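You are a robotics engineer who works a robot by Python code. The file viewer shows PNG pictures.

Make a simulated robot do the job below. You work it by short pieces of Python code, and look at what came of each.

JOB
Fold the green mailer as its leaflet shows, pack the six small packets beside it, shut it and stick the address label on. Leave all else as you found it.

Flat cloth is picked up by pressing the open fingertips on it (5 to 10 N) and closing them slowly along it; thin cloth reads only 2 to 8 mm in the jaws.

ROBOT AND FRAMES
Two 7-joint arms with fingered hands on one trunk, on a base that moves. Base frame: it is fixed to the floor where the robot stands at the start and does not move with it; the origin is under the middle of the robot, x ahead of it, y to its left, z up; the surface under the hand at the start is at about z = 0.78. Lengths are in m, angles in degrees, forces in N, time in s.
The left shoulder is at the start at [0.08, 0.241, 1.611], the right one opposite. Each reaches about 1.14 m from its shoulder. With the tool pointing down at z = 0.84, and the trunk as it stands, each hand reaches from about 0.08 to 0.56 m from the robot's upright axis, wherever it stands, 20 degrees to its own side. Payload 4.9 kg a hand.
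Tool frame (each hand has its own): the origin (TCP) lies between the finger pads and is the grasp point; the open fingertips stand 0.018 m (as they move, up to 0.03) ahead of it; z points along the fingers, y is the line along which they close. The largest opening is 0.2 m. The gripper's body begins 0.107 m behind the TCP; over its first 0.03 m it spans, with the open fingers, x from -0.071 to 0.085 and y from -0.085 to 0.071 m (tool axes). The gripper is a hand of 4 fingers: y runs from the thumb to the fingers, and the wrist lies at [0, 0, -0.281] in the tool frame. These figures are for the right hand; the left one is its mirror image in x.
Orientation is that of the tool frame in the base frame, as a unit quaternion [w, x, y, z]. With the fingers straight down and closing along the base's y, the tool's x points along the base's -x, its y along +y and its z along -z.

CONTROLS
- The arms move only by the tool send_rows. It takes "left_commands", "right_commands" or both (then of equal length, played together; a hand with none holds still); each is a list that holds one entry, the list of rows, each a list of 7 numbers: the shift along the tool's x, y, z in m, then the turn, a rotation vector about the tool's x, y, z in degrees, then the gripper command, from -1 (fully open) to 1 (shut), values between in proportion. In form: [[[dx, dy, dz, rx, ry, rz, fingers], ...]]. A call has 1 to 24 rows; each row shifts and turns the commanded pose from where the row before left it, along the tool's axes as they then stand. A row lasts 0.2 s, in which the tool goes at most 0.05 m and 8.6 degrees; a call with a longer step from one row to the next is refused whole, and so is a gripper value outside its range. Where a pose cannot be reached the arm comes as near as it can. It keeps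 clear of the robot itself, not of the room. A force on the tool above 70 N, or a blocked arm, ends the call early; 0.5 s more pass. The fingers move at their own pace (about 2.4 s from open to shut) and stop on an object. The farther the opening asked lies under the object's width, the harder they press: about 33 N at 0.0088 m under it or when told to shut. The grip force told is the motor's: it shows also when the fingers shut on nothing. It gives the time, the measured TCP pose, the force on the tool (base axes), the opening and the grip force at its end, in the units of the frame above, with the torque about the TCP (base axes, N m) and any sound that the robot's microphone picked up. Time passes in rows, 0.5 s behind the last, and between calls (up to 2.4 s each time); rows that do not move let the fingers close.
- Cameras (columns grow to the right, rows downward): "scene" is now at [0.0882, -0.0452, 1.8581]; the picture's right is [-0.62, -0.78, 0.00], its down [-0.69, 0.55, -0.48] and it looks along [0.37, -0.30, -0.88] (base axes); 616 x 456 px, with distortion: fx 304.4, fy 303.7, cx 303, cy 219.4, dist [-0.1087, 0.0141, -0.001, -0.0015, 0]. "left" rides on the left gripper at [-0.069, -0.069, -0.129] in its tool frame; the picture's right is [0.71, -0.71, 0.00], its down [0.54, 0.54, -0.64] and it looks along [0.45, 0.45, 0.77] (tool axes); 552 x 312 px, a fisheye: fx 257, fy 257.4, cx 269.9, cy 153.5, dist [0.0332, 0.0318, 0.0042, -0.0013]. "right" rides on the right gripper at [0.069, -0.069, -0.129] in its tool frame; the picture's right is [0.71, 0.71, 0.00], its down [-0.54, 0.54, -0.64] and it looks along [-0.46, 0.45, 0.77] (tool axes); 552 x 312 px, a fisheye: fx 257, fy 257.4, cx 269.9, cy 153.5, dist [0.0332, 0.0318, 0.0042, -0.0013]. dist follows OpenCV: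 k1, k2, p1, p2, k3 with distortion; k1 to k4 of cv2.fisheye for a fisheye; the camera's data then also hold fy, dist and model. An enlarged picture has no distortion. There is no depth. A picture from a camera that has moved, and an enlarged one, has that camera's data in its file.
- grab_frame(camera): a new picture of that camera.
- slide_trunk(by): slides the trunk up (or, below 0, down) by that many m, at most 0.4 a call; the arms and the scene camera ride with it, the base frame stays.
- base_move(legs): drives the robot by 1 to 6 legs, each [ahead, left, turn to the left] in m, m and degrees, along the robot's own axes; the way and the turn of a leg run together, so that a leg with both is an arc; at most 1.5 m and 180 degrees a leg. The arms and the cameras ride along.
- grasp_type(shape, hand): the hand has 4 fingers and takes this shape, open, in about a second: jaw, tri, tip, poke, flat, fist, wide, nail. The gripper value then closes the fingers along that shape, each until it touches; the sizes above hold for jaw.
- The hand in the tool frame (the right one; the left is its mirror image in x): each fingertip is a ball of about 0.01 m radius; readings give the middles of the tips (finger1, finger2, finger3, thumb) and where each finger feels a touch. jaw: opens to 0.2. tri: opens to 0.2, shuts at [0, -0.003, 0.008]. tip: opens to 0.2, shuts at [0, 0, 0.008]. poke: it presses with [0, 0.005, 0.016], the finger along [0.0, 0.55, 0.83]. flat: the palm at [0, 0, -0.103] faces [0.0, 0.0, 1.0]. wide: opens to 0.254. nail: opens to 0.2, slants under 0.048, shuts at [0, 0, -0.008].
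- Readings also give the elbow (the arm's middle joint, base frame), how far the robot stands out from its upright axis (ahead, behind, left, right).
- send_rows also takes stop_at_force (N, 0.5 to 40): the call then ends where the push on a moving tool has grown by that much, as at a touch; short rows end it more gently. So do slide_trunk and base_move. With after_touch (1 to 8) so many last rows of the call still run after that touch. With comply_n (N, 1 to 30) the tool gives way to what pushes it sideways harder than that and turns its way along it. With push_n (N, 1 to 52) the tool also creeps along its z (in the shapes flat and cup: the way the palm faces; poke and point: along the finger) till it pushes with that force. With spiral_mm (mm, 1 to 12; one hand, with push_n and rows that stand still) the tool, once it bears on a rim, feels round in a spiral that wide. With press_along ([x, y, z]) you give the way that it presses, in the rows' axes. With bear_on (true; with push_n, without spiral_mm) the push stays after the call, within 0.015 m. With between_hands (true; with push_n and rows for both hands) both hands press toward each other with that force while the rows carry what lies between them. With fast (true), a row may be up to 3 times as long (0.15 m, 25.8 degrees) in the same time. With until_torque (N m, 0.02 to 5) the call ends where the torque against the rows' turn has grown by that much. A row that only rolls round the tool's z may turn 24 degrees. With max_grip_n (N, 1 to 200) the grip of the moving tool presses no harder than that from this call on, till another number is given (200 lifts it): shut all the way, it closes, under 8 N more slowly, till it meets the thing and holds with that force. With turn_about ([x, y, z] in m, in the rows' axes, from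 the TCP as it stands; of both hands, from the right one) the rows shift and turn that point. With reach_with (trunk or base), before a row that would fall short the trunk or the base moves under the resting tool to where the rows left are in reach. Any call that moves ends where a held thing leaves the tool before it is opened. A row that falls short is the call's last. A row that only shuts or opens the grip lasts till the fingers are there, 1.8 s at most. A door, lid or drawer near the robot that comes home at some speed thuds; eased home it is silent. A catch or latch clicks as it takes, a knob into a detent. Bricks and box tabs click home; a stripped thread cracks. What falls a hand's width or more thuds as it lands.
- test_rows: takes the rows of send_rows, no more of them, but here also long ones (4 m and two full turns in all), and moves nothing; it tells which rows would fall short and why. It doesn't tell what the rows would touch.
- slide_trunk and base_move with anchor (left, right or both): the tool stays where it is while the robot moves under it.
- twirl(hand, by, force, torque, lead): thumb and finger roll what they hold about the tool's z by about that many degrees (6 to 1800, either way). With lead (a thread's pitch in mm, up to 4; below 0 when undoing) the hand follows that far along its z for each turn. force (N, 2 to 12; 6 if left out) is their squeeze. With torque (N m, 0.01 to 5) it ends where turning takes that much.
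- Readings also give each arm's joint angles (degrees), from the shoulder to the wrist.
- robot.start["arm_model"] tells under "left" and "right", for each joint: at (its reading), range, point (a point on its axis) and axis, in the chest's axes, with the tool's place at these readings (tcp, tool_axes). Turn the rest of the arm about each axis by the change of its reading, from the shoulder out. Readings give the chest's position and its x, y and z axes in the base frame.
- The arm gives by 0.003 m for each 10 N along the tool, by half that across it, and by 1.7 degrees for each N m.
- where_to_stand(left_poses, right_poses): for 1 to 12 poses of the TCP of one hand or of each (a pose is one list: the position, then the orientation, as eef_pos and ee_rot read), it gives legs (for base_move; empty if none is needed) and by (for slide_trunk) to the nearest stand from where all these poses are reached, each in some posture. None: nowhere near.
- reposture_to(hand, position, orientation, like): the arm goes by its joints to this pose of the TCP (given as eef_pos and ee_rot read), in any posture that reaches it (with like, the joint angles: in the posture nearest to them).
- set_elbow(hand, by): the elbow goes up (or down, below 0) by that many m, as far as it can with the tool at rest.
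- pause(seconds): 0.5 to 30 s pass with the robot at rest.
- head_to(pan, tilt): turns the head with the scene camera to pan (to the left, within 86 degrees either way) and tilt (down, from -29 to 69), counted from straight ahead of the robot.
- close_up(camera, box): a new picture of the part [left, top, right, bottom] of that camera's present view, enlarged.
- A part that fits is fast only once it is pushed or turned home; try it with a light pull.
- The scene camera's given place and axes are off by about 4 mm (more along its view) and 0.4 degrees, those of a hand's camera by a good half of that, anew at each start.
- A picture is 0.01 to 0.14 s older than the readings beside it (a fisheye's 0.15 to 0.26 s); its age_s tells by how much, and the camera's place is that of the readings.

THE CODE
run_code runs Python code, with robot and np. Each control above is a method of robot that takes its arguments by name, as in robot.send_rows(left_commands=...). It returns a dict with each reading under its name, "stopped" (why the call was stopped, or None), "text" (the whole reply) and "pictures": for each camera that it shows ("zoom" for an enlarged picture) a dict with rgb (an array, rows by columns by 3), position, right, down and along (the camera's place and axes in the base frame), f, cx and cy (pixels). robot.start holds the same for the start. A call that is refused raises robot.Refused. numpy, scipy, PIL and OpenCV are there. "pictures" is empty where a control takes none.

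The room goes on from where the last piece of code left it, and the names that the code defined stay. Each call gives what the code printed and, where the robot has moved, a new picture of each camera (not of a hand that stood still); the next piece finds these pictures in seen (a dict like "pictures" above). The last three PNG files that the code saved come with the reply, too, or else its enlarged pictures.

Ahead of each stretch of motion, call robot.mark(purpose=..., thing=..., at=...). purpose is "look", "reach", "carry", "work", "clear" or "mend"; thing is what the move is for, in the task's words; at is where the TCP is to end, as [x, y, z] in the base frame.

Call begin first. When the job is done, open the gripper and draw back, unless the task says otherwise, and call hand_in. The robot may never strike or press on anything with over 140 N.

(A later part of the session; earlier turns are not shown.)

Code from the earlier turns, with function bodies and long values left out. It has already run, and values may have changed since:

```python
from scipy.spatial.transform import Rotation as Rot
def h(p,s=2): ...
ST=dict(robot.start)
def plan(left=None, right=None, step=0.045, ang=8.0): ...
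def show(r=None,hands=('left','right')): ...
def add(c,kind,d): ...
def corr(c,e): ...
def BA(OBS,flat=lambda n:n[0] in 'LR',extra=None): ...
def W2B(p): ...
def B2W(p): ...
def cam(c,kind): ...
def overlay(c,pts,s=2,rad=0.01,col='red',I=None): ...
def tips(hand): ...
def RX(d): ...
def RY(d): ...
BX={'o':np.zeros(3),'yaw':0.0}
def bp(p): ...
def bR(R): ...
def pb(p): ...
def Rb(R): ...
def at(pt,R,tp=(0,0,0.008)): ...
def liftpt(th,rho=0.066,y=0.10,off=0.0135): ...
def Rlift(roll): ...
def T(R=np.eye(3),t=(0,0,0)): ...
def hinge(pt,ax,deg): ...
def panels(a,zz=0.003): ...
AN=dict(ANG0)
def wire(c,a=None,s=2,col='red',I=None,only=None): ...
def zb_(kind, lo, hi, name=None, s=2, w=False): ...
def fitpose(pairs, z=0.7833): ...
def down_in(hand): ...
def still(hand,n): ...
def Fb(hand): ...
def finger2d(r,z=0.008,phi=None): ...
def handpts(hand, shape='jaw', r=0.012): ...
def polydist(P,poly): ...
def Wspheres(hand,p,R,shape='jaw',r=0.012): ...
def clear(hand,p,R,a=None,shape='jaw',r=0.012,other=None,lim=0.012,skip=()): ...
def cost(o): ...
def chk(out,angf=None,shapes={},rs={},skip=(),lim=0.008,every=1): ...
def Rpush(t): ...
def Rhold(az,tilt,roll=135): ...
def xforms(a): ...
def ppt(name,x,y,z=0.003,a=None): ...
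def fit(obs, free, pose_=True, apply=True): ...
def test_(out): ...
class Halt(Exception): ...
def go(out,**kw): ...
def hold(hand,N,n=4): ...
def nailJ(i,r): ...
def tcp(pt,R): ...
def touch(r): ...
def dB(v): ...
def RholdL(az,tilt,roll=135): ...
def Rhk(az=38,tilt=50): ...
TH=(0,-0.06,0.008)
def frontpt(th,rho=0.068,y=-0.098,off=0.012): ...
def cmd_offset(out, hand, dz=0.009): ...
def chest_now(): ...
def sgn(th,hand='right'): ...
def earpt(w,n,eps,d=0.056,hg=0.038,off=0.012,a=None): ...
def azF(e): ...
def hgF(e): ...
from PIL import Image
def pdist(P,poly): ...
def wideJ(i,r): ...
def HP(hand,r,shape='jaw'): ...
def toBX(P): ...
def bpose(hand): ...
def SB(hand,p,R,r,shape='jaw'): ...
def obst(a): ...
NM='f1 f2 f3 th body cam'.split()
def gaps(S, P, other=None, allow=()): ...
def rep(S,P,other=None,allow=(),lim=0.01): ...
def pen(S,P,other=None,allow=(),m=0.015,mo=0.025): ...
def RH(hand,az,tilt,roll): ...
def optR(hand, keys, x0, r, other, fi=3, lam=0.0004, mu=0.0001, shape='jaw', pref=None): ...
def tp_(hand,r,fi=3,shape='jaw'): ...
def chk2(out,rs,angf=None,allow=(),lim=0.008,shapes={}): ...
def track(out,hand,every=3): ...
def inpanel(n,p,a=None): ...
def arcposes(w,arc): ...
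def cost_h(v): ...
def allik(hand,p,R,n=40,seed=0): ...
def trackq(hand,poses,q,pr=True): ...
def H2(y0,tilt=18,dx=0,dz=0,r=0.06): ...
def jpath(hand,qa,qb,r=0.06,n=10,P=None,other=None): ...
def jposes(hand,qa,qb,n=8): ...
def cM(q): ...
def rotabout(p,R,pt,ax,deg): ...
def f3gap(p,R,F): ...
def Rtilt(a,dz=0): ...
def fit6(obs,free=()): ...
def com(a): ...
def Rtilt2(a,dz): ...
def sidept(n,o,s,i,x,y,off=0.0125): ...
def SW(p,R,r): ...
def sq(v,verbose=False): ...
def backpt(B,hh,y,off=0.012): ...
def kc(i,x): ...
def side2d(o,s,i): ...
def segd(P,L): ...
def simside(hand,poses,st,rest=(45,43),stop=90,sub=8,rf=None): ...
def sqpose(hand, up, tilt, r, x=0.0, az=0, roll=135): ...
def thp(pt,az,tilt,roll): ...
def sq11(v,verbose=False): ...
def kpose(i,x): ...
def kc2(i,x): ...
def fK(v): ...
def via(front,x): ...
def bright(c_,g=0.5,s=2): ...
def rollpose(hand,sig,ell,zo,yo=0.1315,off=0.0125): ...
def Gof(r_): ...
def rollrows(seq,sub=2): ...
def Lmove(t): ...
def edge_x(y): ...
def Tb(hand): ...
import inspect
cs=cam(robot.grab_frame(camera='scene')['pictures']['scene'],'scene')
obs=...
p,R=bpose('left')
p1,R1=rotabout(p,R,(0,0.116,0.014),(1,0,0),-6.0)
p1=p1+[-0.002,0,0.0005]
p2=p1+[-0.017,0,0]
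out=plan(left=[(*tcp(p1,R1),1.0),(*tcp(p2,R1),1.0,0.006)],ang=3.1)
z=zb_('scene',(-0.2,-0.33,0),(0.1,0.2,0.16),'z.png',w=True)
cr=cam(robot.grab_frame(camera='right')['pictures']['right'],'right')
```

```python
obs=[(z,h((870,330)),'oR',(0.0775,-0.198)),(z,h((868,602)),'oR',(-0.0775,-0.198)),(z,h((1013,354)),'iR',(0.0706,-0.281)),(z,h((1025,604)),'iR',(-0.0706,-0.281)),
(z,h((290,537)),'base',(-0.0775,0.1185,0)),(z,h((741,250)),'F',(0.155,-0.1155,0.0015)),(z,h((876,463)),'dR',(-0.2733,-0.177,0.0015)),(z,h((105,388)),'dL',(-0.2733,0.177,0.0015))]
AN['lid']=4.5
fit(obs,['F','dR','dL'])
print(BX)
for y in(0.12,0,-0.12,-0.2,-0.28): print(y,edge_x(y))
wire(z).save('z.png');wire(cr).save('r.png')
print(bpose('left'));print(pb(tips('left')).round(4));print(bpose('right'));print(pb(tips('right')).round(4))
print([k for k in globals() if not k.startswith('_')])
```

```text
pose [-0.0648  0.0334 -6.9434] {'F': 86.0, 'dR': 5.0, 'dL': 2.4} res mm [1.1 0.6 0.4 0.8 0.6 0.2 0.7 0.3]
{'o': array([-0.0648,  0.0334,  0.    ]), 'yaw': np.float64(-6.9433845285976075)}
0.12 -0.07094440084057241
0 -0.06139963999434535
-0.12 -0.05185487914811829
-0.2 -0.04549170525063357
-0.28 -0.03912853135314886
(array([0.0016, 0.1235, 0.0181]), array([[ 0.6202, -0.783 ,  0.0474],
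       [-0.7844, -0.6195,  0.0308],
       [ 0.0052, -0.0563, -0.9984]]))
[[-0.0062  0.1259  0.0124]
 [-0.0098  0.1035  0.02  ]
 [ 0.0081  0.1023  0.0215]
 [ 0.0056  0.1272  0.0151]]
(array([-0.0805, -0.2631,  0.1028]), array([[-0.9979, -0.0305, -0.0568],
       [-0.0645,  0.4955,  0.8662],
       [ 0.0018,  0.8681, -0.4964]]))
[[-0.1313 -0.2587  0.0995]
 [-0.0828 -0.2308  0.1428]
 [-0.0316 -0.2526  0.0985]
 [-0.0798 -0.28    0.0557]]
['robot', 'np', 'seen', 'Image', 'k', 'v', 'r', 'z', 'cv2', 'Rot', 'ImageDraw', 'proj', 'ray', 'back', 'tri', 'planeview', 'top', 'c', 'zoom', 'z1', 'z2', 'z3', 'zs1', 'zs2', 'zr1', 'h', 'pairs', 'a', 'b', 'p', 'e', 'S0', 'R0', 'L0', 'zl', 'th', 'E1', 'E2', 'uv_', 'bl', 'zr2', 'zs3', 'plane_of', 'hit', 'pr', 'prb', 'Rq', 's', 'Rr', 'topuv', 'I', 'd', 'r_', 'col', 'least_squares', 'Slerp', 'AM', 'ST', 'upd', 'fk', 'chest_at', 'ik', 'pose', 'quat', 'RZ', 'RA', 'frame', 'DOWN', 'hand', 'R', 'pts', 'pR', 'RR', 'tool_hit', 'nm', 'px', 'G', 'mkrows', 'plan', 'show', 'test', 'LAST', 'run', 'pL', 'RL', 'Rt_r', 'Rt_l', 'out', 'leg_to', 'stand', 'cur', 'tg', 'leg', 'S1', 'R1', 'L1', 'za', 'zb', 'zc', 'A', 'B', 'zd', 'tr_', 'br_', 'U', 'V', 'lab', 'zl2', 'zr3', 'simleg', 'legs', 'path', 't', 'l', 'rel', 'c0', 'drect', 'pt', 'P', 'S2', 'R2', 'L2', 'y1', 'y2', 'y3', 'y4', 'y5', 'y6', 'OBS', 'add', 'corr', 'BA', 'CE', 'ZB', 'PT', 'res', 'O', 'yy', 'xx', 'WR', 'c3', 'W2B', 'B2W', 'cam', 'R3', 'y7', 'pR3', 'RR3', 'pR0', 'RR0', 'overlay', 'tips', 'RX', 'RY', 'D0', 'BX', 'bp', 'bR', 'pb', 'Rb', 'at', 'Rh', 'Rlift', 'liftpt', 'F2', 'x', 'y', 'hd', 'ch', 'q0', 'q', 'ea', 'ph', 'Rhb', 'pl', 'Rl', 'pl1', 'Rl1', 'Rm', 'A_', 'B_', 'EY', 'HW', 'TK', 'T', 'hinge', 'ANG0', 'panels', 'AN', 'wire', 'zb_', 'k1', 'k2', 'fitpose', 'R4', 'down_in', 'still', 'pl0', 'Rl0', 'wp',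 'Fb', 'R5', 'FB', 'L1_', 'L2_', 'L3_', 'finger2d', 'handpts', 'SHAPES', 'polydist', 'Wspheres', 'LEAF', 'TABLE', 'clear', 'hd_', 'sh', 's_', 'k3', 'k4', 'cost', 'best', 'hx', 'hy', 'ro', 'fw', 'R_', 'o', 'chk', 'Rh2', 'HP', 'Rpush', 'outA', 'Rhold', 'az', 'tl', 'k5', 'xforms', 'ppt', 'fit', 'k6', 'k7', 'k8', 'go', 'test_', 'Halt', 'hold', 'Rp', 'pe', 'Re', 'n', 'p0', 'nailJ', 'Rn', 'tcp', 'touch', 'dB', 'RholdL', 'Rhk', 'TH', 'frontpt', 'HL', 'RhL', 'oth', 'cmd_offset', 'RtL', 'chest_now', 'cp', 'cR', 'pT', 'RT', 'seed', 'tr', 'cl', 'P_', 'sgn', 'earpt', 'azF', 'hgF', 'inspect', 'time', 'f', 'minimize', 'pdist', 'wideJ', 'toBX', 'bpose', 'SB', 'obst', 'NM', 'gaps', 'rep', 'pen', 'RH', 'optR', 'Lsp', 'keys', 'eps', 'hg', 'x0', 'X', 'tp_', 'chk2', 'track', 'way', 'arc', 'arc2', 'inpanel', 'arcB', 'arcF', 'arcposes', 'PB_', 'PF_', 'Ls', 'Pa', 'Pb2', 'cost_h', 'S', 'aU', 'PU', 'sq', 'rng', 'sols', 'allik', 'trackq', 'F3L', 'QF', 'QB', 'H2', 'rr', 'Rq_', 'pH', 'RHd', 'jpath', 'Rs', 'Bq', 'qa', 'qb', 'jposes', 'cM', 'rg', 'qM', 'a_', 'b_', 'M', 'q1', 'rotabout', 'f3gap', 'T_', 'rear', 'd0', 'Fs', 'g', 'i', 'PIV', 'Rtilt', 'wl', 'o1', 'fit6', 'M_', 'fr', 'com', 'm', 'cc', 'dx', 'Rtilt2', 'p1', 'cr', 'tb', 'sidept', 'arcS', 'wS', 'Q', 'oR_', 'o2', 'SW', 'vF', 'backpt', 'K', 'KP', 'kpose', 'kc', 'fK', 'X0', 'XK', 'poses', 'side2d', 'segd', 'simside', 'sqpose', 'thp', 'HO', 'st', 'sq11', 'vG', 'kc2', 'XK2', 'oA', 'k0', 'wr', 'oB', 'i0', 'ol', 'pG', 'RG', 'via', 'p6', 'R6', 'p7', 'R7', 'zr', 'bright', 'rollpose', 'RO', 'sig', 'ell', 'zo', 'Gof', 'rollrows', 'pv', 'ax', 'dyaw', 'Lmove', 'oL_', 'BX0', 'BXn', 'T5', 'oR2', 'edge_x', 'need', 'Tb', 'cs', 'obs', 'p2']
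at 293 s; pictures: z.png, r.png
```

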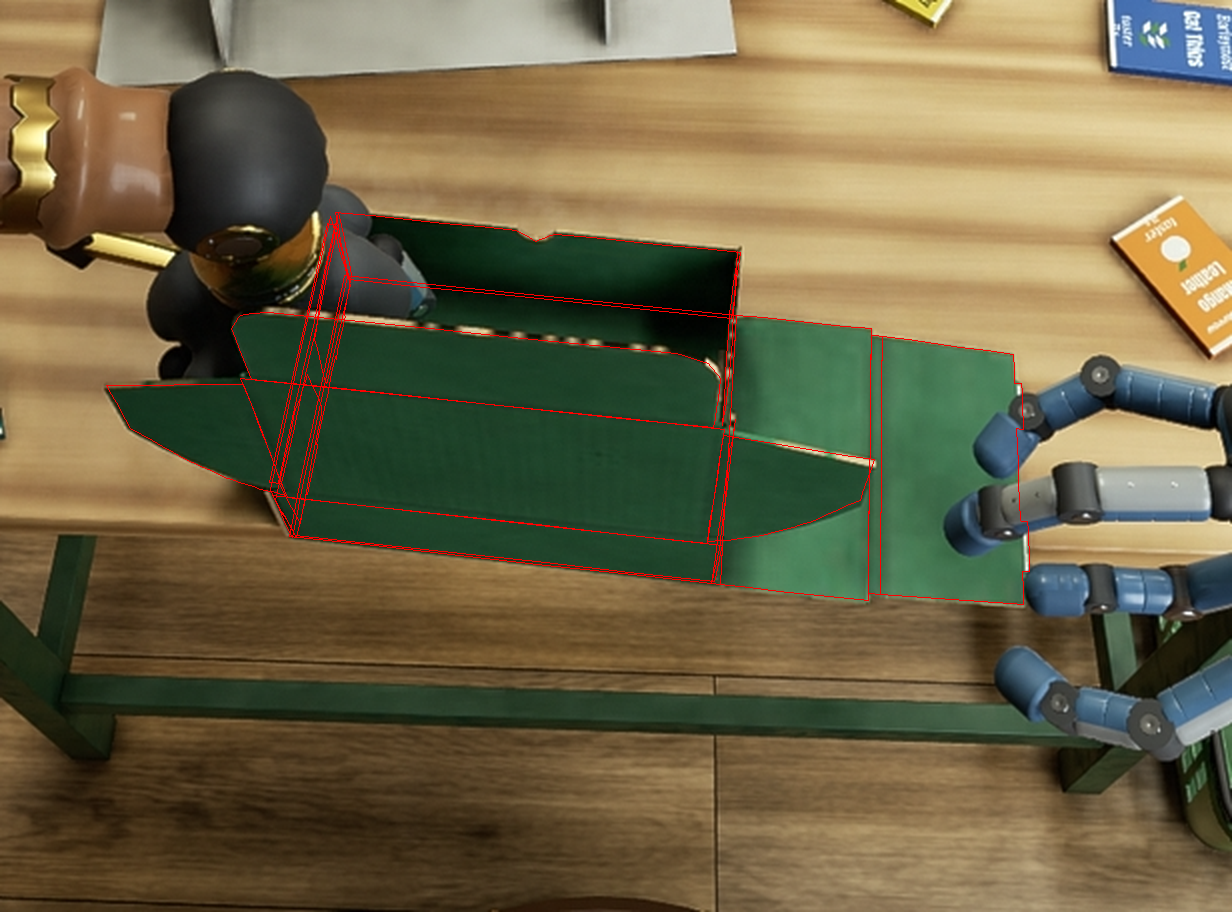

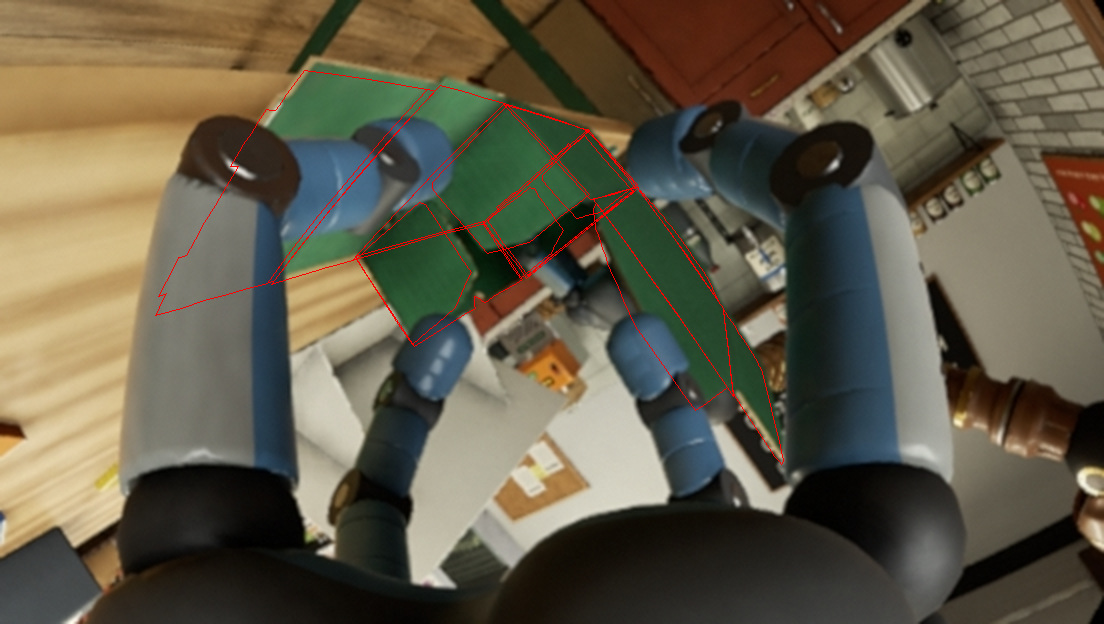

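```python
np.set_printoptions(precision=4,suppress=True,linewidth=160)
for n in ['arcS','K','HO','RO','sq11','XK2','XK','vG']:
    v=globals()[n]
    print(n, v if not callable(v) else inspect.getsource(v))
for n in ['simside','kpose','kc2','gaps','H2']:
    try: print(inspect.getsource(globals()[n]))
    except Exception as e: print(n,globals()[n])
print(NM)
import linecache
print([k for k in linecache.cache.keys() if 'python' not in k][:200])
```

```text
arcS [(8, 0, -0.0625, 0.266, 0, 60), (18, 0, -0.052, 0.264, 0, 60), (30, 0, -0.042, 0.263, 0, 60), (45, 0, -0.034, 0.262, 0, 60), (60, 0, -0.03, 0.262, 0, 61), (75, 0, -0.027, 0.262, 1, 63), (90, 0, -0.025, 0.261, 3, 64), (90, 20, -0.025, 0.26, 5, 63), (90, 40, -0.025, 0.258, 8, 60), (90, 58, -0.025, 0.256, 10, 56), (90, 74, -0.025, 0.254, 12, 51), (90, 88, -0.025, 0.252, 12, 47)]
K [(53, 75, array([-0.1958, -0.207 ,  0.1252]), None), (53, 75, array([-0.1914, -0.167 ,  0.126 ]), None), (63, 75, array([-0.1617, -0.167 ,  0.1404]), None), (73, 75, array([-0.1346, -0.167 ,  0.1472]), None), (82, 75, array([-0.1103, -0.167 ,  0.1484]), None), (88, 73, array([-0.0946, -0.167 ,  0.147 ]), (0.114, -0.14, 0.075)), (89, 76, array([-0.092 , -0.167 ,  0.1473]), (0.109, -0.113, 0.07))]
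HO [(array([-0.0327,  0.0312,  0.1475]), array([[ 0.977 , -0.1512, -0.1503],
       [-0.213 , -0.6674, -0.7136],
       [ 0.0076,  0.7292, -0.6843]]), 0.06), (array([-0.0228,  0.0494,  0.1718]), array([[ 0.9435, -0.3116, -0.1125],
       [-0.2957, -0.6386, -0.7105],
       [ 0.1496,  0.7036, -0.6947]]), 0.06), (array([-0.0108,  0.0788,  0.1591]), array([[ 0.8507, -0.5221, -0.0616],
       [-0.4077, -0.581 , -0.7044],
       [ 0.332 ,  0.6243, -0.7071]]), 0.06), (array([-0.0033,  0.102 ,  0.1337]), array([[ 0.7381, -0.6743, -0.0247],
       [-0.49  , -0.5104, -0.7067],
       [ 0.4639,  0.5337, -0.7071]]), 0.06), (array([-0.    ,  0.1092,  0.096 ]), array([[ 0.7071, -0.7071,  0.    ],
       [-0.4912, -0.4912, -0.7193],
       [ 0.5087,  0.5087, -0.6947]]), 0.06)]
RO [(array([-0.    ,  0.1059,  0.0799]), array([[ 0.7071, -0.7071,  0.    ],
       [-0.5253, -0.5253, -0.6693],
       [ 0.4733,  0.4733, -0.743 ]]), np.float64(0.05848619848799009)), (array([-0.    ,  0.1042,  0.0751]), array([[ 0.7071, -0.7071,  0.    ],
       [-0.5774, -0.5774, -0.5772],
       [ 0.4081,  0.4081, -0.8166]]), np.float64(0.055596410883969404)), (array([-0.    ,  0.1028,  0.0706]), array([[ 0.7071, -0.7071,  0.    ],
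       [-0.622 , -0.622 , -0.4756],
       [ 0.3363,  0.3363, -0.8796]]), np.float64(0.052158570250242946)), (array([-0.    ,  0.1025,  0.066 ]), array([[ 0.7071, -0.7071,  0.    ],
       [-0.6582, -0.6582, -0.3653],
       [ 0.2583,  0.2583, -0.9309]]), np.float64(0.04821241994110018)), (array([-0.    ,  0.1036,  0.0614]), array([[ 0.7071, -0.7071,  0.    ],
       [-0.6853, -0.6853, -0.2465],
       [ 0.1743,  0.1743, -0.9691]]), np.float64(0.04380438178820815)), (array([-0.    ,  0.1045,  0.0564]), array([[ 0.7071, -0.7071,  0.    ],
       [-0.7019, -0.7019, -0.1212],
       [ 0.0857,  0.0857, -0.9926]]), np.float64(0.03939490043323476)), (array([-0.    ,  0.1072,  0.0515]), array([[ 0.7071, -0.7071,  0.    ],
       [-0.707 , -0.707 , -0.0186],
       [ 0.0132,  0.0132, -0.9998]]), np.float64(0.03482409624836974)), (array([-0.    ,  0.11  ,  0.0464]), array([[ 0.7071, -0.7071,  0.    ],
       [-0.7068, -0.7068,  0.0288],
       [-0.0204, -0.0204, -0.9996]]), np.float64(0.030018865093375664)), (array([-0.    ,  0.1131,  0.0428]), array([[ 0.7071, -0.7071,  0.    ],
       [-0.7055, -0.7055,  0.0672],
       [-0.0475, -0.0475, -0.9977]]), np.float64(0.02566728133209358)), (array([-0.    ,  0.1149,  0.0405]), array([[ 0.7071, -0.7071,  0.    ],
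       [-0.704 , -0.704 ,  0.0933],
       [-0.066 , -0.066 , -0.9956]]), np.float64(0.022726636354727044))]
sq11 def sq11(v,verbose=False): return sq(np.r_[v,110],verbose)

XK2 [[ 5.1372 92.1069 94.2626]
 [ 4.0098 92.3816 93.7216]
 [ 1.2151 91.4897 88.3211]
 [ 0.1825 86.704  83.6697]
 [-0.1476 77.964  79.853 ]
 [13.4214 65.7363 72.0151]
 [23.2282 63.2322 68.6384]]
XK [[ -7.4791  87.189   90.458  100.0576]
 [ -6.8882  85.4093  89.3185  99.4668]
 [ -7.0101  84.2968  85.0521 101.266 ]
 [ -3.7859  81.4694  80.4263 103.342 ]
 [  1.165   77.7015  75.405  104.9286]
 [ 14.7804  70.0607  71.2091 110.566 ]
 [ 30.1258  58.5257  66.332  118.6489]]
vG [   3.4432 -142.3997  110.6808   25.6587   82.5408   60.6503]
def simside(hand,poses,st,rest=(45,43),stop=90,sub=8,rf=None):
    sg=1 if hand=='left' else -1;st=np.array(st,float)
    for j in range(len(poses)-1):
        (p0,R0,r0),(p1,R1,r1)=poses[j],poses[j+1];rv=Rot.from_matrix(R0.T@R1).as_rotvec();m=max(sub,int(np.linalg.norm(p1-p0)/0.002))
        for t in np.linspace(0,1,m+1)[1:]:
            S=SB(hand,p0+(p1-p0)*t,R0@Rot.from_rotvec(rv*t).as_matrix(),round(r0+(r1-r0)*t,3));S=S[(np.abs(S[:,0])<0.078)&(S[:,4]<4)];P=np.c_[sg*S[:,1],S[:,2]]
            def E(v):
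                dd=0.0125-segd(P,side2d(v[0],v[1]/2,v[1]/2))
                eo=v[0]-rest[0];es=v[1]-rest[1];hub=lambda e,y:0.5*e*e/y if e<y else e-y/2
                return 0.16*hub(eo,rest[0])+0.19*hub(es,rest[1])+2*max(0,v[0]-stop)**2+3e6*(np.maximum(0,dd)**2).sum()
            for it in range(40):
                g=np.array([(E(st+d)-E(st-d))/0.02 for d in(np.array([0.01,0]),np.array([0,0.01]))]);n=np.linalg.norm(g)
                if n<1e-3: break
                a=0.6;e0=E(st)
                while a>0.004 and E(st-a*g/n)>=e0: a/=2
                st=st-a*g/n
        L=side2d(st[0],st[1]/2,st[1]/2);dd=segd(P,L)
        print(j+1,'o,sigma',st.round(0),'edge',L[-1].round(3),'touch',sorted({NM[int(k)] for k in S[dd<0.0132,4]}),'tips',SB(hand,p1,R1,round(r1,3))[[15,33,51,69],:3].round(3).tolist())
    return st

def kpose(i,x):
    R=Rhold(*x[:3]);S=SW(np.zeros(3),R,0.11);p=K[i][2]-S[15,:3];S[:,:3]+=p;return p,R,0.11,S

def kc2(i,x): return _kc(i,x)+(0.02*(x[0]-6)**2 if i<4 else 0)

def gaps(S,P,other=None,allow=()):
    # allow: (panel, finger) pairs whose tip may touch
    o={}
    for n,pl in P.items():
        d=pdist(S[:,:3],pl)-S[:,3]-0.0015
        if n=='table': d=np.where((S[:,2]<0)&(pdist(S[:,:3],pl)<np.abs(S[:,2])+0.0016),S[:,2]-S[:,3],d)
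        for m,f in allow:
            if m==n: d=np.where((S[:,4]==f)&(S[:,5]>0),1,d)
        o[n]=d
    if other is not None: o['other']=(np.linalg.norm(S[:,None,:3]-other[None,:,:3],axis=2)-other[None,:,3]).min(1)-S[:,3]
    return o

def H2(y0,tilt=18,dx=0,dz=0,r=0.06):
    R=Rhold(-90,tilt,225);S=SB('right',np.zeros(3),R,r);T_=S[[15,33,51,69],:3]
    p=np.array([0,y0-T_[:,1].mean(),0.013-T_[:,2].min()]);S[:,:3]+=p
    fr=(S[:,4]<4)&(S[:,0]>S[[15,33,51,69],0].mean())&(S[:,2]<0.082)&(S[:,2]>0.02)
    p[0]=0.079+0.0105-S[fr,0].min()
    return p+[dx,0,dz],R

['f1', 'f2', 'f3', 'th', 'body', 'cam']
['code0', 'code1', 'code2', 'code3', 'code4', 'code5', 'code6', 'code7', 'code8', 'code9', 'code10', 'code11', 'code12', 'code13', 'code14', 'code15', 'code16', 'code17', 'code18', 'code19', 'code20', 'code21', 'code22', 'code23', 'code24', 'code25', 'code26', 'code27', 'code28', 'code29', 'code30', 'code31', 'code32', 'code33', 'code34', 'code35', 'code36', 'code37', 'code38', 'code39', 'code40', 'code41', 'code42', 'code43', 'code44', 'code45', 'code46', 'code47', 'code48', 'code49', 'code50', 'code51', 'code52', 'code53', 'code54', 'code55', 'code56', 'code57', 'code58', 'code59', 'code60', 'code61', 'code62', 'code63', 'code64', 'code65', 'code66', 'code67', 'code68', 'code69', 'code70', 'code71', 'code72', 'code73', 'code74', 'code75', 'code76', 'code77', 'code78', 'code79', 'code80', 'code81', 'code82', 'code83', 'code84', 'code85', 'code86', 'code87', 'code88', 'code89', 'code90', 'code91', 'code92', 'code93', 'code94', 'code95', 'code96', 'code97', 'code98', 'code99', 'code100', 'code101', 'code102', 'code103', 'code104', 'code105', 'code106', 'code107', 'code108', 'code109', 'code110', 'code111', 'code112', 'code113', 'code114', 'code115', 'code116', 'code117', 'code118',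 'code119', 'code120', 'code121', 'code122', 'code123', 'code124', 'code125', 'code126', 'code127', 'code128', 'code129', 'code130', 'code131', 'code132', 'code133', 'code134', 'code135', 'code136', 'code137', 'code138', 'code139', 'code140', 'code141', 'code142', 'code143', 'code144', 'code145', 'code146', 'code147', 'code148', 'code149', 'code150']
at 293 s; pictures: none, as the robot has not moved
```

```python
ch=chest_now()
print(ppt('dR',-0.2733,-0.177,0.003),ppt('dR',-0.2215,-0.177,0.003),AN)
# left hold
pL,RL=bpose('left');Rv=RholdL(3,0,135);pH=np.array([0.006,0.089,0.0235])
print(rep(SB('left',pH,Rv,0.06),obst(AN),lim=0.02));print(SB('left',pH,Rv,0.06)[[15,33,51,69],:3])
Ls=SB('left',pH-[0,0,0.002],Rv,0.06)
wr=[((-0.094,-0.281,0.008),4,60,90),((-0.089,-0.274,-0.019),4,60,90),((-0.059,-0.267,-0.018),4,60,90)]
for q,az,tl,ro in wr: R=Rhold(az,tl,ro);print(rep(SB('right',np.array(q)-R@TH,R,0.06),obst(AN),Ls,lim=0.02))
arcR=[(8,0,-0.057,0.266,4,60,90),(18,0,-0.047,0.264,4,60,90),(30,0,-0.033,0.263,4,60,90),(45,0,-0.017,0.262,4,60,90),(60,0,-0.003,0.262,5,61,90),(75,0,0.008,0.262,6,63,90),(90,0,0.014,0.261,7,64,90),(90,20,0.016,0.26,8,63,90),(90,40,0.018,0.258,9,60,91),(90,58,0.02,0.256,10,56,93),(90,74,0.02,0.254,10,51,96),(90,86,0.02,0.252,9,47,100)]
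wS=[];PS=[]
for o_,s_,x,y,az,tl,ro in arcR:
    q,a=sidept('R',o_,s_,0,x,y);R=Rhold(az,tl,ro);wS.append(at(q,R,TH));PS.append((q-R@TH,R,0.06));print(o_,s_,q.round(3),rep(SB('right',q-R@TH,R,0.06),obst(a),Ls,[('iR',3)],0.025))
Q=trackq('right',[at(q,Rhold(az,tl,ro),TH) for q,az,tl,ro in wr]+wS,np.array(ST['right_joint angles'],float))
def thpR(pt,az,tilt,roll): R=Rhold(az,tilt,roll);return np.array(pt)-R@TH,R,0.06
HOR=[PS[-1],thpR((0.026,-0.085,0.122),8,46,108),thpR((0.034,-0.108,0.116),6,45,120),thpR((0.043,-0.127,0.096),4,45,131),sqpose('right',(0.074,0.121),46,0.06,x=0.005,az=3),sqpose('right',(0.078,0.110),48,0.06,x=0.005,az=3)]
for p,R,r_ in HOR: print(rep(SB('right',p,R,0.06),{k:v for k,v in obst(AN).items() if k in('lid','dR','B','F','tuck')},Ls,lim=0.03))
st=simside('right',PS[6:]+HOR[1:],(90,8))
Q=trackq('right',[tcp(p,R) for p,R,r_ in HOR],Q[-1])
```

```text
[-0.071  -0.1766  0.197 ] [-0.0724 -0.1766  0.1452] {'F': 86.0279474525125, 'B': 87, 'eFL': 90, 'eFR': 90, 'eBL': 90, 'eBR': 86, 'oL': 90, 'oR': 0, 'sL': 90, 'sR': 0, 'iL': 90, 'iR': 0, 'lid': 4.5, 'dL': 2.379470980707328, 'dR': 4.987245781215889, 'tuck': 0}
{'base': (1, 'f2'), 'F': (4, 'f3'), 'B': (8, 'f2'), 'lid': (9, 'f2'), 'eFL': (1, 'th'), 'eBL': (5, 'f1'), 'oL': (-2, 'th'), 'sL': (13, 'th'), 'iL': (4, 'th'), 'table': (4, 'f1')}
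[[-0.0341  0.1336  0.0155]
 [-0.0386  0.0489  0.0155]
 [ 0.0461  0.0444  0.0155]
 [ 0.0506  0.1291  0.0155]]
{'iR': (11, 'th')}
{'iR': (12, 'th')}
{'iR': (1, 'th'), 'table': (7, 'th')}
8 0 [-0.057 -0.266  0.01 ] {'iR': (-2, 'th'), 'table': (7, 'th')}
18 0 [-0.047 -0.261  0.035] {'iR': (0, 'th'), 'dR': (21, 'f2'), 'table': (24, 'th')}
30 0 [-0.033 -0.25   0.063] {'iR': (5, 'th')}
45 0 [-0.017 -0.229  0.094] {'iR': (12, 'th'), 'dR': (14, 'f1')}
60 0 [-0.003 -0.201  0.12 ] {'iR': (17, 'th'), 'dR': (-5, 'f1')}
75 0 [ 0.008 -0.168  0.137] {'iR': (19, 'f1'), 'dR': (0, 'f1')}
90 0 [ 0.014 -0.131  0.144] {'lid': (17, 'f1'), 'iR': (18, 'f1'), 'dR': (3, 'f1')}
90 20 [ 0.016 -0.109  0.144] {'lid': (15, 'f1'), 'tuck': (21, 'f1'), 'iR': (21, 'f1'), 'dR': (1, 'f1')}
90 40 [ 0.018 -0.09   0.135] {'lid': (4, 'f1'), 'tuck': (14, 'f1'), 'iR': (23, 'th'), 'dR': (-4, 'f1')}
90 58 [ 0.02  -0.076  0.122] {'lid': (-2, 'f1'), 'tuck': (18, 'f1'), 'iR': (20, 'th'), 'dR': (-2, 'f1')}
90 74 [ 0.02  -0.068  0.108] {'lid': (-5, 'f1'), 'iR': (17, 'th'), 'dR': (0, 'f1')}
90 86 [ 0.02  -0.066  0.097] {'lid': (-9, 'f1'), 'eFR': (25, 'th'), 'oR': (21, 'th'), 'sR': (19, 'th'), 'iR': (14, 'th'), 'dR': (1, 'f1'), 'other': (16, 'f2')}
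[ 102.   57. -139.  102.  114.  -50. -105.] 0.0 0.0 el [-0.37 -0.68  0.44]
[ 101.   54. -139.   98.  114.  -50. -107.] 0.0 0.0 el [-0.36 -0.67  0.42]
[  98.   52. -135.   96.  114.  -51. -106.] 0.0 0.0 el [-0.34 -0.66  0.41]
[  98.   55. -135.  100.  114.  -50. -103.] 0.0 0.0 el [-0.34 -0.67  0.43]
[  96.   56. -133.  103.  114.  -49.  -99.] 0.0 0.0 el [-0.33 -0.68  0.44]
[  94.   58. -131.  106.  113.  -48.  -95.] 0.0 0.0 el [-0.32 -0.69  0.45]
[  91.   59. -129.  109.  112.  -46.  -89.] 0.0 0.0 el [-0.3  -0.69  0.46]
[  87.   59. -126.  111.  112.  -46.  -86.] 0.0 0.0 el [-0.27 -0.68  0.46]
[  84.   58. -124.  111.  113.  -45.  -84.] 0.0 0.0 el [-0.25 -0.67  0.45]
[  79.   56. -122.  111.  112.  -44.  -81.] 0.0 0.0 el [-0.22 -0.66  0.44]
[  76.   57. -121.  111.  110.  -42.  -78.] 0.0 0.0 el [-0.2  -0.65  0.44]
[  71.   57. -121.  111.  106.  -40.  -74.] 0.0 0.0 el [-0.17 -0.64  0.45]
[  66.   59. -122.  110.  100.  -37.  -69.] 0.0 0.0 el [-0.14 -0.62  0.46]
[  61.   60. -122.  111.   91.  -36.  -61.] 0.0 0.0 el [-0.12 -0.61  0.47]
[  59.   61. -123.  112.   82.  -35.  -55.] 0.0 0.0 el [-0.1  -0.6   0.47]
{'lid': (-9, 'f1'), 'dR': (1, 'f1'), 'other': (16, 'f2')}
{'lid': (-2, 'f1'), 'dR': (-8, 'f1')}
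{'lid': (17, 'f1'), 'tuck': (19, 'f2'), 'dR': (-6, 'f1')}
{'lid': (8, 'f2'), 'tuck': (11, 'f2'), 'dR': (9, 'f1')}
{'F': (22, 'th'), 'lid': (10, 'f2'), 'dR': (10, 'f2')}
{'F': (22, 'th'), 'lid': (10, 'f2'), 'dR': (10, 'f2')}
1 o,sigma [81. 40.] edge [0.088 0.153] touch ['th'] tips [[-0.047, -0.09, 0.197], [0.008, -0.055, 0.25], [0.072, -0.074, 0.197], [0.016, -0.109, 0.144]]
2 o,sigma [85. 52.] edge [0.066 0.14 ] touch ['th'] tips [[-0.047, -0.07, 0.186], [0.007, -0.031, 0.239], [0.071, -0.05, 0.188], [0.018, -0.09, 0.135]]
3 o,sigma [90. 61.] edge [0.046 0.124] touch ['th'] tips [[-0.048, -0.056, 0.169], [0.002, -0.011, 0.222], [0.07, -0.031, 0.175], [0.02, -0.076, 0.122]]
4 o,sigma [90. 78.] edge [0.038 0.102] touch ['th'] tips [[-0.051, -0.046, 0.15], [-0.005, 0.004, 0.201], [0.065, -0.018, 0.16], [0.02, -0.068, 0.108]]
5 o,sigma [90. 91.] edge [0.035 0.084] touch ['th'] tips [[-0.054, -0.044, 0.133], [-0.013, 0.011, 0.184], [0.061, -0.011, 0.148], [0.02, -0.066, 0.097]]
6 o,sigma [80. 73.] edge [0.059 0.121] touch ['th'] tips [[-0.053, -0.069, 0.15], [-0.022, -0.012, 0.204], [0.057, -0.028, 0.176], [0.026, -0.085, 0.122]]
7 o,sigma [79. 67.] edge [0.066 0.129] touch ['th'] tips [[-0.049, -0.101, 0.132], [-0.033, -0.041, 0.189], [0.05, -0.048, 0.174], [0.034, -0.108, 0.116]]
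8 o,sigma [88. 57.] edge [0.055 0.132] touch ['th'] tips [[-0.042, -0.129, 0.1], [-0.04, -0.069, 0.16], [0.045, -0.067, 0.156], [0.043, -0.127, 0.096]]
9 o,sigma [90. 64.] edge [0.044 0.121] touch ['f3', 'th'] tips [[-0.034, -0.135, 0.06], [-0.037, -0.076, 0.121], [0.047, -0.072, 0.121], [0.05, -0.131, 0.06]]
10 o,sigma [90. 74.] edge [0.039 0.107] touch ['f3'] tips [[-0.034, -0.137, 0.047], [-0.037, -0.08, 0.11], [0.047, -0.076, 0.11], [0.05, -0.132, 0.047]]
[  59.   61. -123.  112.   82.  -35.  -55.] 0.0 0.0 el [-0.1  -0.6   0.47]
[  61.   64. -123.  116.   81.  -35.  -60.] 0.0 0.0 el [-0.11 -0.62  0.49]
[  63.   66. -126.  117.   80.  -33.  -71.] 0.0 0.0 el [-0.12 -0.64  0.51]
[  65.   67. -130.  115.   81.  -29.  -85.] 0.0 0.0 el [-0.13 -0.65  0.51]
[  66.   64. -132.  110.   86.  -28.  -97.] 0.0 0.0 el [-0.14 -0.64  0.49]
[  68.   61. -132.  107.   91.  -28. -105.] 0.0 0.0 el [-0.16 -0.64  0.47]
at 293 s; pictures: none, as the robot has not moved
```

```python
Rv=RholdL(0,0,135);pH=np.array([0.004,0.092,0.0235]);Ls=SB('left',pH-[0,0,0.002],Rv,0.06)
arcR=[(8,0,-0.056,0.266,4,60,90),(18,0,-0.04,0.264,4,60,90),(30,0,-0.015,0.263,4,60,90),(45,0,0.012,0.262,4,60,90),(60,0,0.032,0.262,5,61,90),(75,0,0.043,0.262,6,63,90),(90,0,0.046,0.261,7,64,90),(90,20,0.046,0.26,8,63,91),(90,40,0.046,0.258,9,60,93),(90,58,0.046,0.256,9,57,96),(90,74,0.046,0.254,9,53,99),(90,86,0.046,0.252,8,50,102)]
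wS=[];PS=[]
for o_,s_,x,y,az,tl,ro in arcR:
    q,a=sidept('R',o_,s_,0,x,y);R=Rhold(az,tl,ro);wS.append(at(q,R,TH));PS.append((q-R@TH,R,0.06));print(o_,s_,q.round(3),rep(SB('right',q-R@TH,R,0.06),obst(a),Ls,[('iR',3)],0.02))
oR_=plan(right=[(*at(q,Rhold(az,tl,ro),TH),0.0) for q,az,tl,ro in wr],step=0.012)['right'];n=len(oR_);print(n)
pL,RL=bpose('left');ys=[0.121,0.117,0.113,0.108,0.103,0.098,0.094,0.092,0.092,0.092];zs=[0.0215,0.025,0.028,0.029,0.029,0.029,0.028,0.027,0.026,0.025]
rv=Rot.from_matrix(RL.T@Rv).as_rotvec()
oL_=[(*tcp((0.002+0.002*i/9,ys[i],zs[i]),RL@Rot.from_rotvec(rv*min(1,(i+1)/7)).as_matrix()),0.0) for i in range(10)]
n=max(n,10);o={'left':oL_+[oL_[-1]]*(n-10),'right':oR_+[oR_[-1]]*(n-len(oR_))}
robot.mark(purpose='reach',thing='right side wall of the mailer (left hand holds the base)',at=oR_[-1][0].tolist())
r=go(o)
print(pb(tips('left')).round(4),pb(tips('right')).round(4),Fb('left'),Fb('right'))
robot.mark(purpose='work',thing='base of the mailer (hold it down)',at=bp(pH).tolist())
r=hold('left',20,4)
z=zb_('scene',(-0.2,-0.33,0),(0.1,0.2,0.16),'z.png',w=True)
cr=cam(robot.grab_frame(camera='right')['pictures']['right'],'right');wire(cr).save('r.png')
```

```text
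8 0 [-0.056 -0.266  0.01 ] {'iR': (-3, 'th'), 'table': (6, 'th')}
18 0 [-0.04  -0.261  0.035] {'iR': (0, 'th')}
30 0 [-0.015 -0.25   0.063] {'iR': (6, 'th')}
45 0 [ 0.012 -0.229  0.094] {'iR': (12, 'th')}
60 0 [ 0.032 -0.201  0.12 ] {'iR': (17, 'th')}
75 0 [ 0.043 -0.168  0.137] {'iR': (19, 'f1')}
90 0 [ 0.046 -0.131  0.144] {'iR': (19, 'f1')}
90 20 [ 0.046 -0.109  0.144] {}
90 40 [ 0.046 -0.09   0.135] {}
90 58 [ 0.046 -0.076  0.122] {}
90 74 [ 0.046 -0.068  0.108] {'lid': (19, 'f1'), 'iR': (16, 'th'), 'dR': (19, 'f1')}
90 86 [ 0.046 -0.066  0.097] {'lid': (16, 'f1'), 'oR': (18, 'th'), 'sR': (17, 'th'), 'iR': (13, 'th'), 'dR': (18, 'f1')}
10
left err mm [-0.2  0.4  0.5] deg 0.32
right err mm [-1.7  0.4 -0.6] deg 0.26
left p [ 0.6898 -0.7772  0.8055] F [0.2, 0.9, 1.1] T [0.01, -0.02, 0.02] w 0.1008 0.2 q [46.0, 62.6, -126.0, 107.1, 50.5, -68.4, -63.5] el [0.661, -1.154, 1.261]
right p [ 0.9021 -0.5101  0.8174] F [0.1, -0.1, 0.2] T [-0.01, 0.0, -0.01] w 0.0992 0.0 q [95.6, 54.5, -137.1, 96.6, 117.1, -47.4, -107.0] el [1.3359, -0.2591, 1.2059]
[[-0.0379  0.1342  0.0174]
 [-0.0388  0.0482  0.0179]
 [ 0.0465  0.0477  0.0175]
 [ 0.0469  0.133   0.0172]] [[-0.1192 -0.2407  0.0334]
 [-0.0613 -0.2067  0.0846]
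 [ 0.0008 -0.2324  0.0329]
 [-0.0572 -0.2665 -0.0169]] [ 0.2427 -0.8894  1.1   ] [-0.1351  0.0418  0.2   ]
left err mm [ 0.7  1.3 -3.8] deg 1.27
left p [ 0.6905 -0.7759  0.8017] F [-0.5, -2.4, 19.7] T [0.61, -0.37, -0.05] w 0.0999 0.1 q [46.5, 62.3, -126.1, 106.4, 50.8, -67.0, -64.6] el [0.6617, -1.1593, 1.2576]
  > left_touch: [-, [-0.0029, 0.0587, 0.0186], [0.0579, -0.0049, 0.0192], -]
hold tips [[-0.0379, 0.1326, 0.0127], [-0.038, 0.0496, 0.015], [0.0475, 0.0491, 0.0144], [0.0469, 0.1313, 0.0124]]
at 297 s; pictures: scene, right, left, z.png, r.png
```

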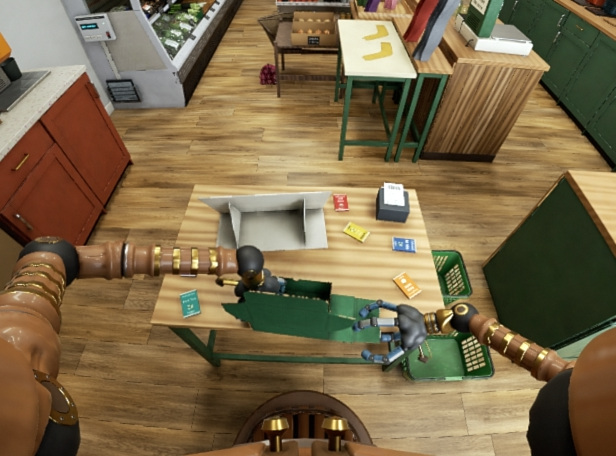

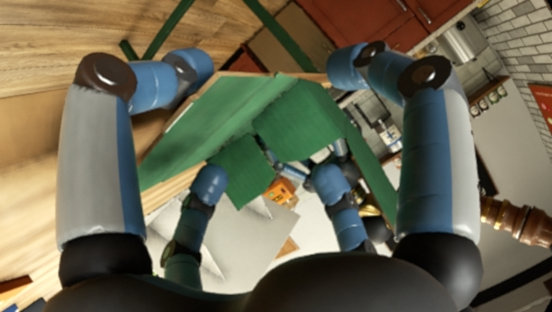

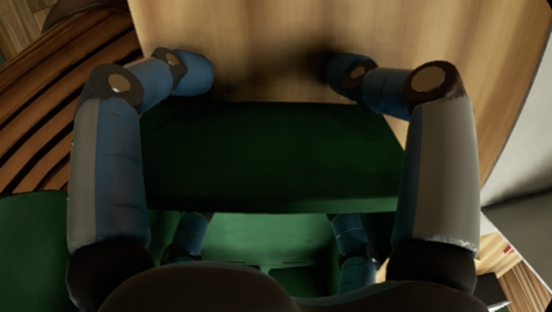

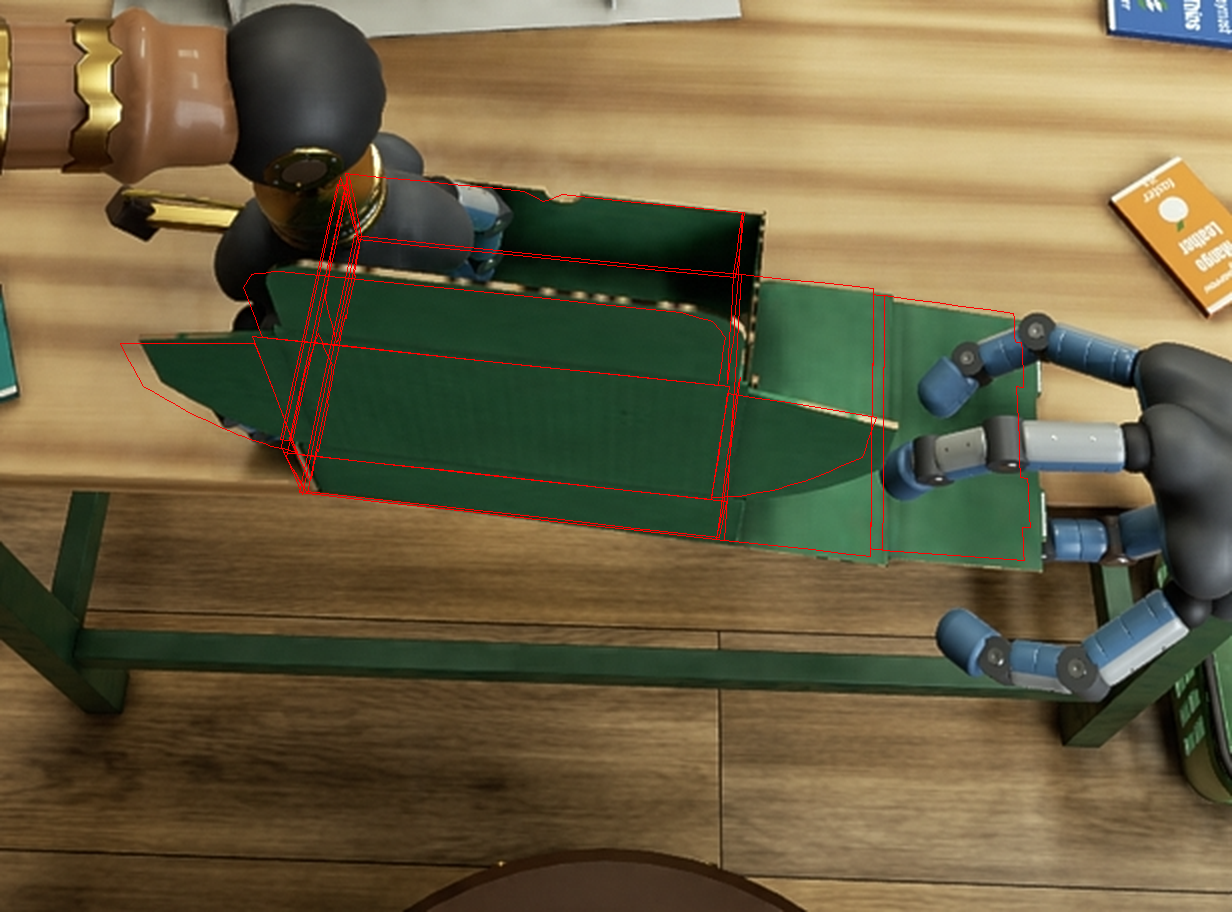

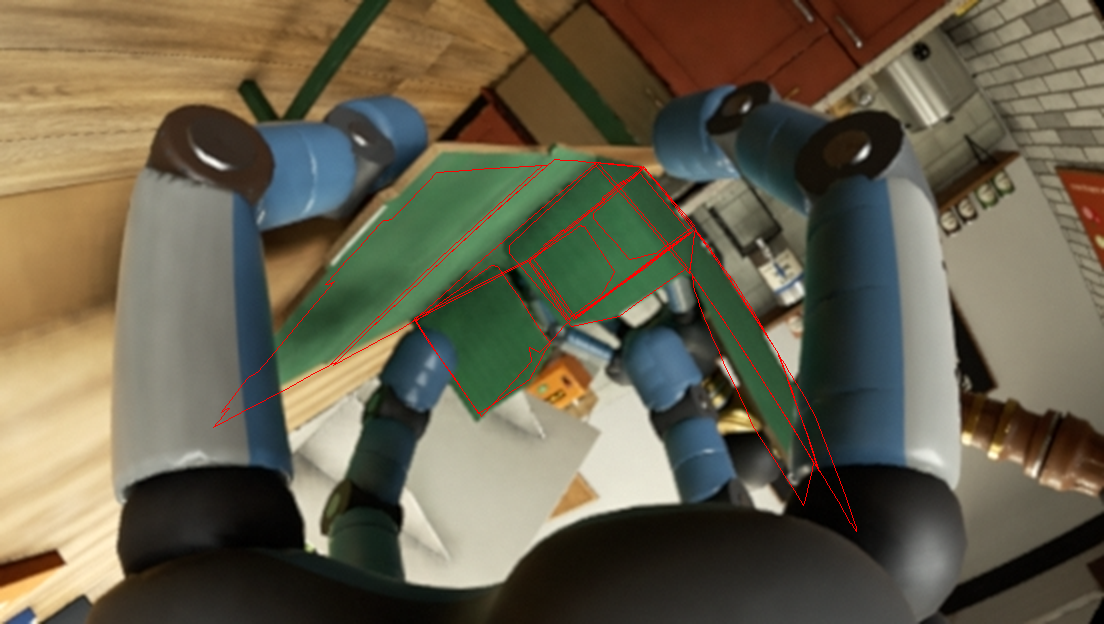

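```python
obs=[(z,h((890,293)),'oR',(0.0775,-0.198)),(z,h((887,567)),'oR',(-0.0775,-0.198)),(z,h((1043,572)),'iR',(-0.0706,-0.281)),
(z,h((316,492)),'base',(-0.0775,0.1185,0)),(z,h((765,213)),'F',(0.155,-0.1155,0.0015)),(z,h((897,426)),'dR',(-0.2733,-0.177,0.0015)),(z,h((139,341)),'dL',(-0.2733,0.177,0.0015))]
fit(obs,['F','dR','dL'])
print(ppt('dR',-0.2733,-0.177,0.003),ppt('dR',-0.2215,-0.177,0.003),edge_x(-0.267))
print(pb(tips('left')).round(4),pb(tips('right')).round(4))
wire(z).save('z.png');wire(cr).save('r.png')
```

```text
pose [-0.0661  0.0235 -7.8478] {'F': 84.7, 'dR': 6.0, 'dL': 3.1} res mm [1.9 1.3 1.2 0.7 0.2 0.6 0.3]
[-0.0699 -0.1765  0.1969] [-0.0712 -0.1765  0.1451] -0.03510322922213226
[[-0.04    0.1419  0.0127]
 [-0.0389  0.0589  0.015 ]
 [ 0.0466  0.0598  0.0144]
 [ 0.0448  0.142   0.0124]] [[-0.1158 -0.2324  0.0335]
 [-0.0584 -0.1974  0.0847]
 [ 0.0041 -0.2221  0.033 ]
 [-0.0534 -0.2572 -0.0168]]
at 297 s; pictures: z.png, r.png
```

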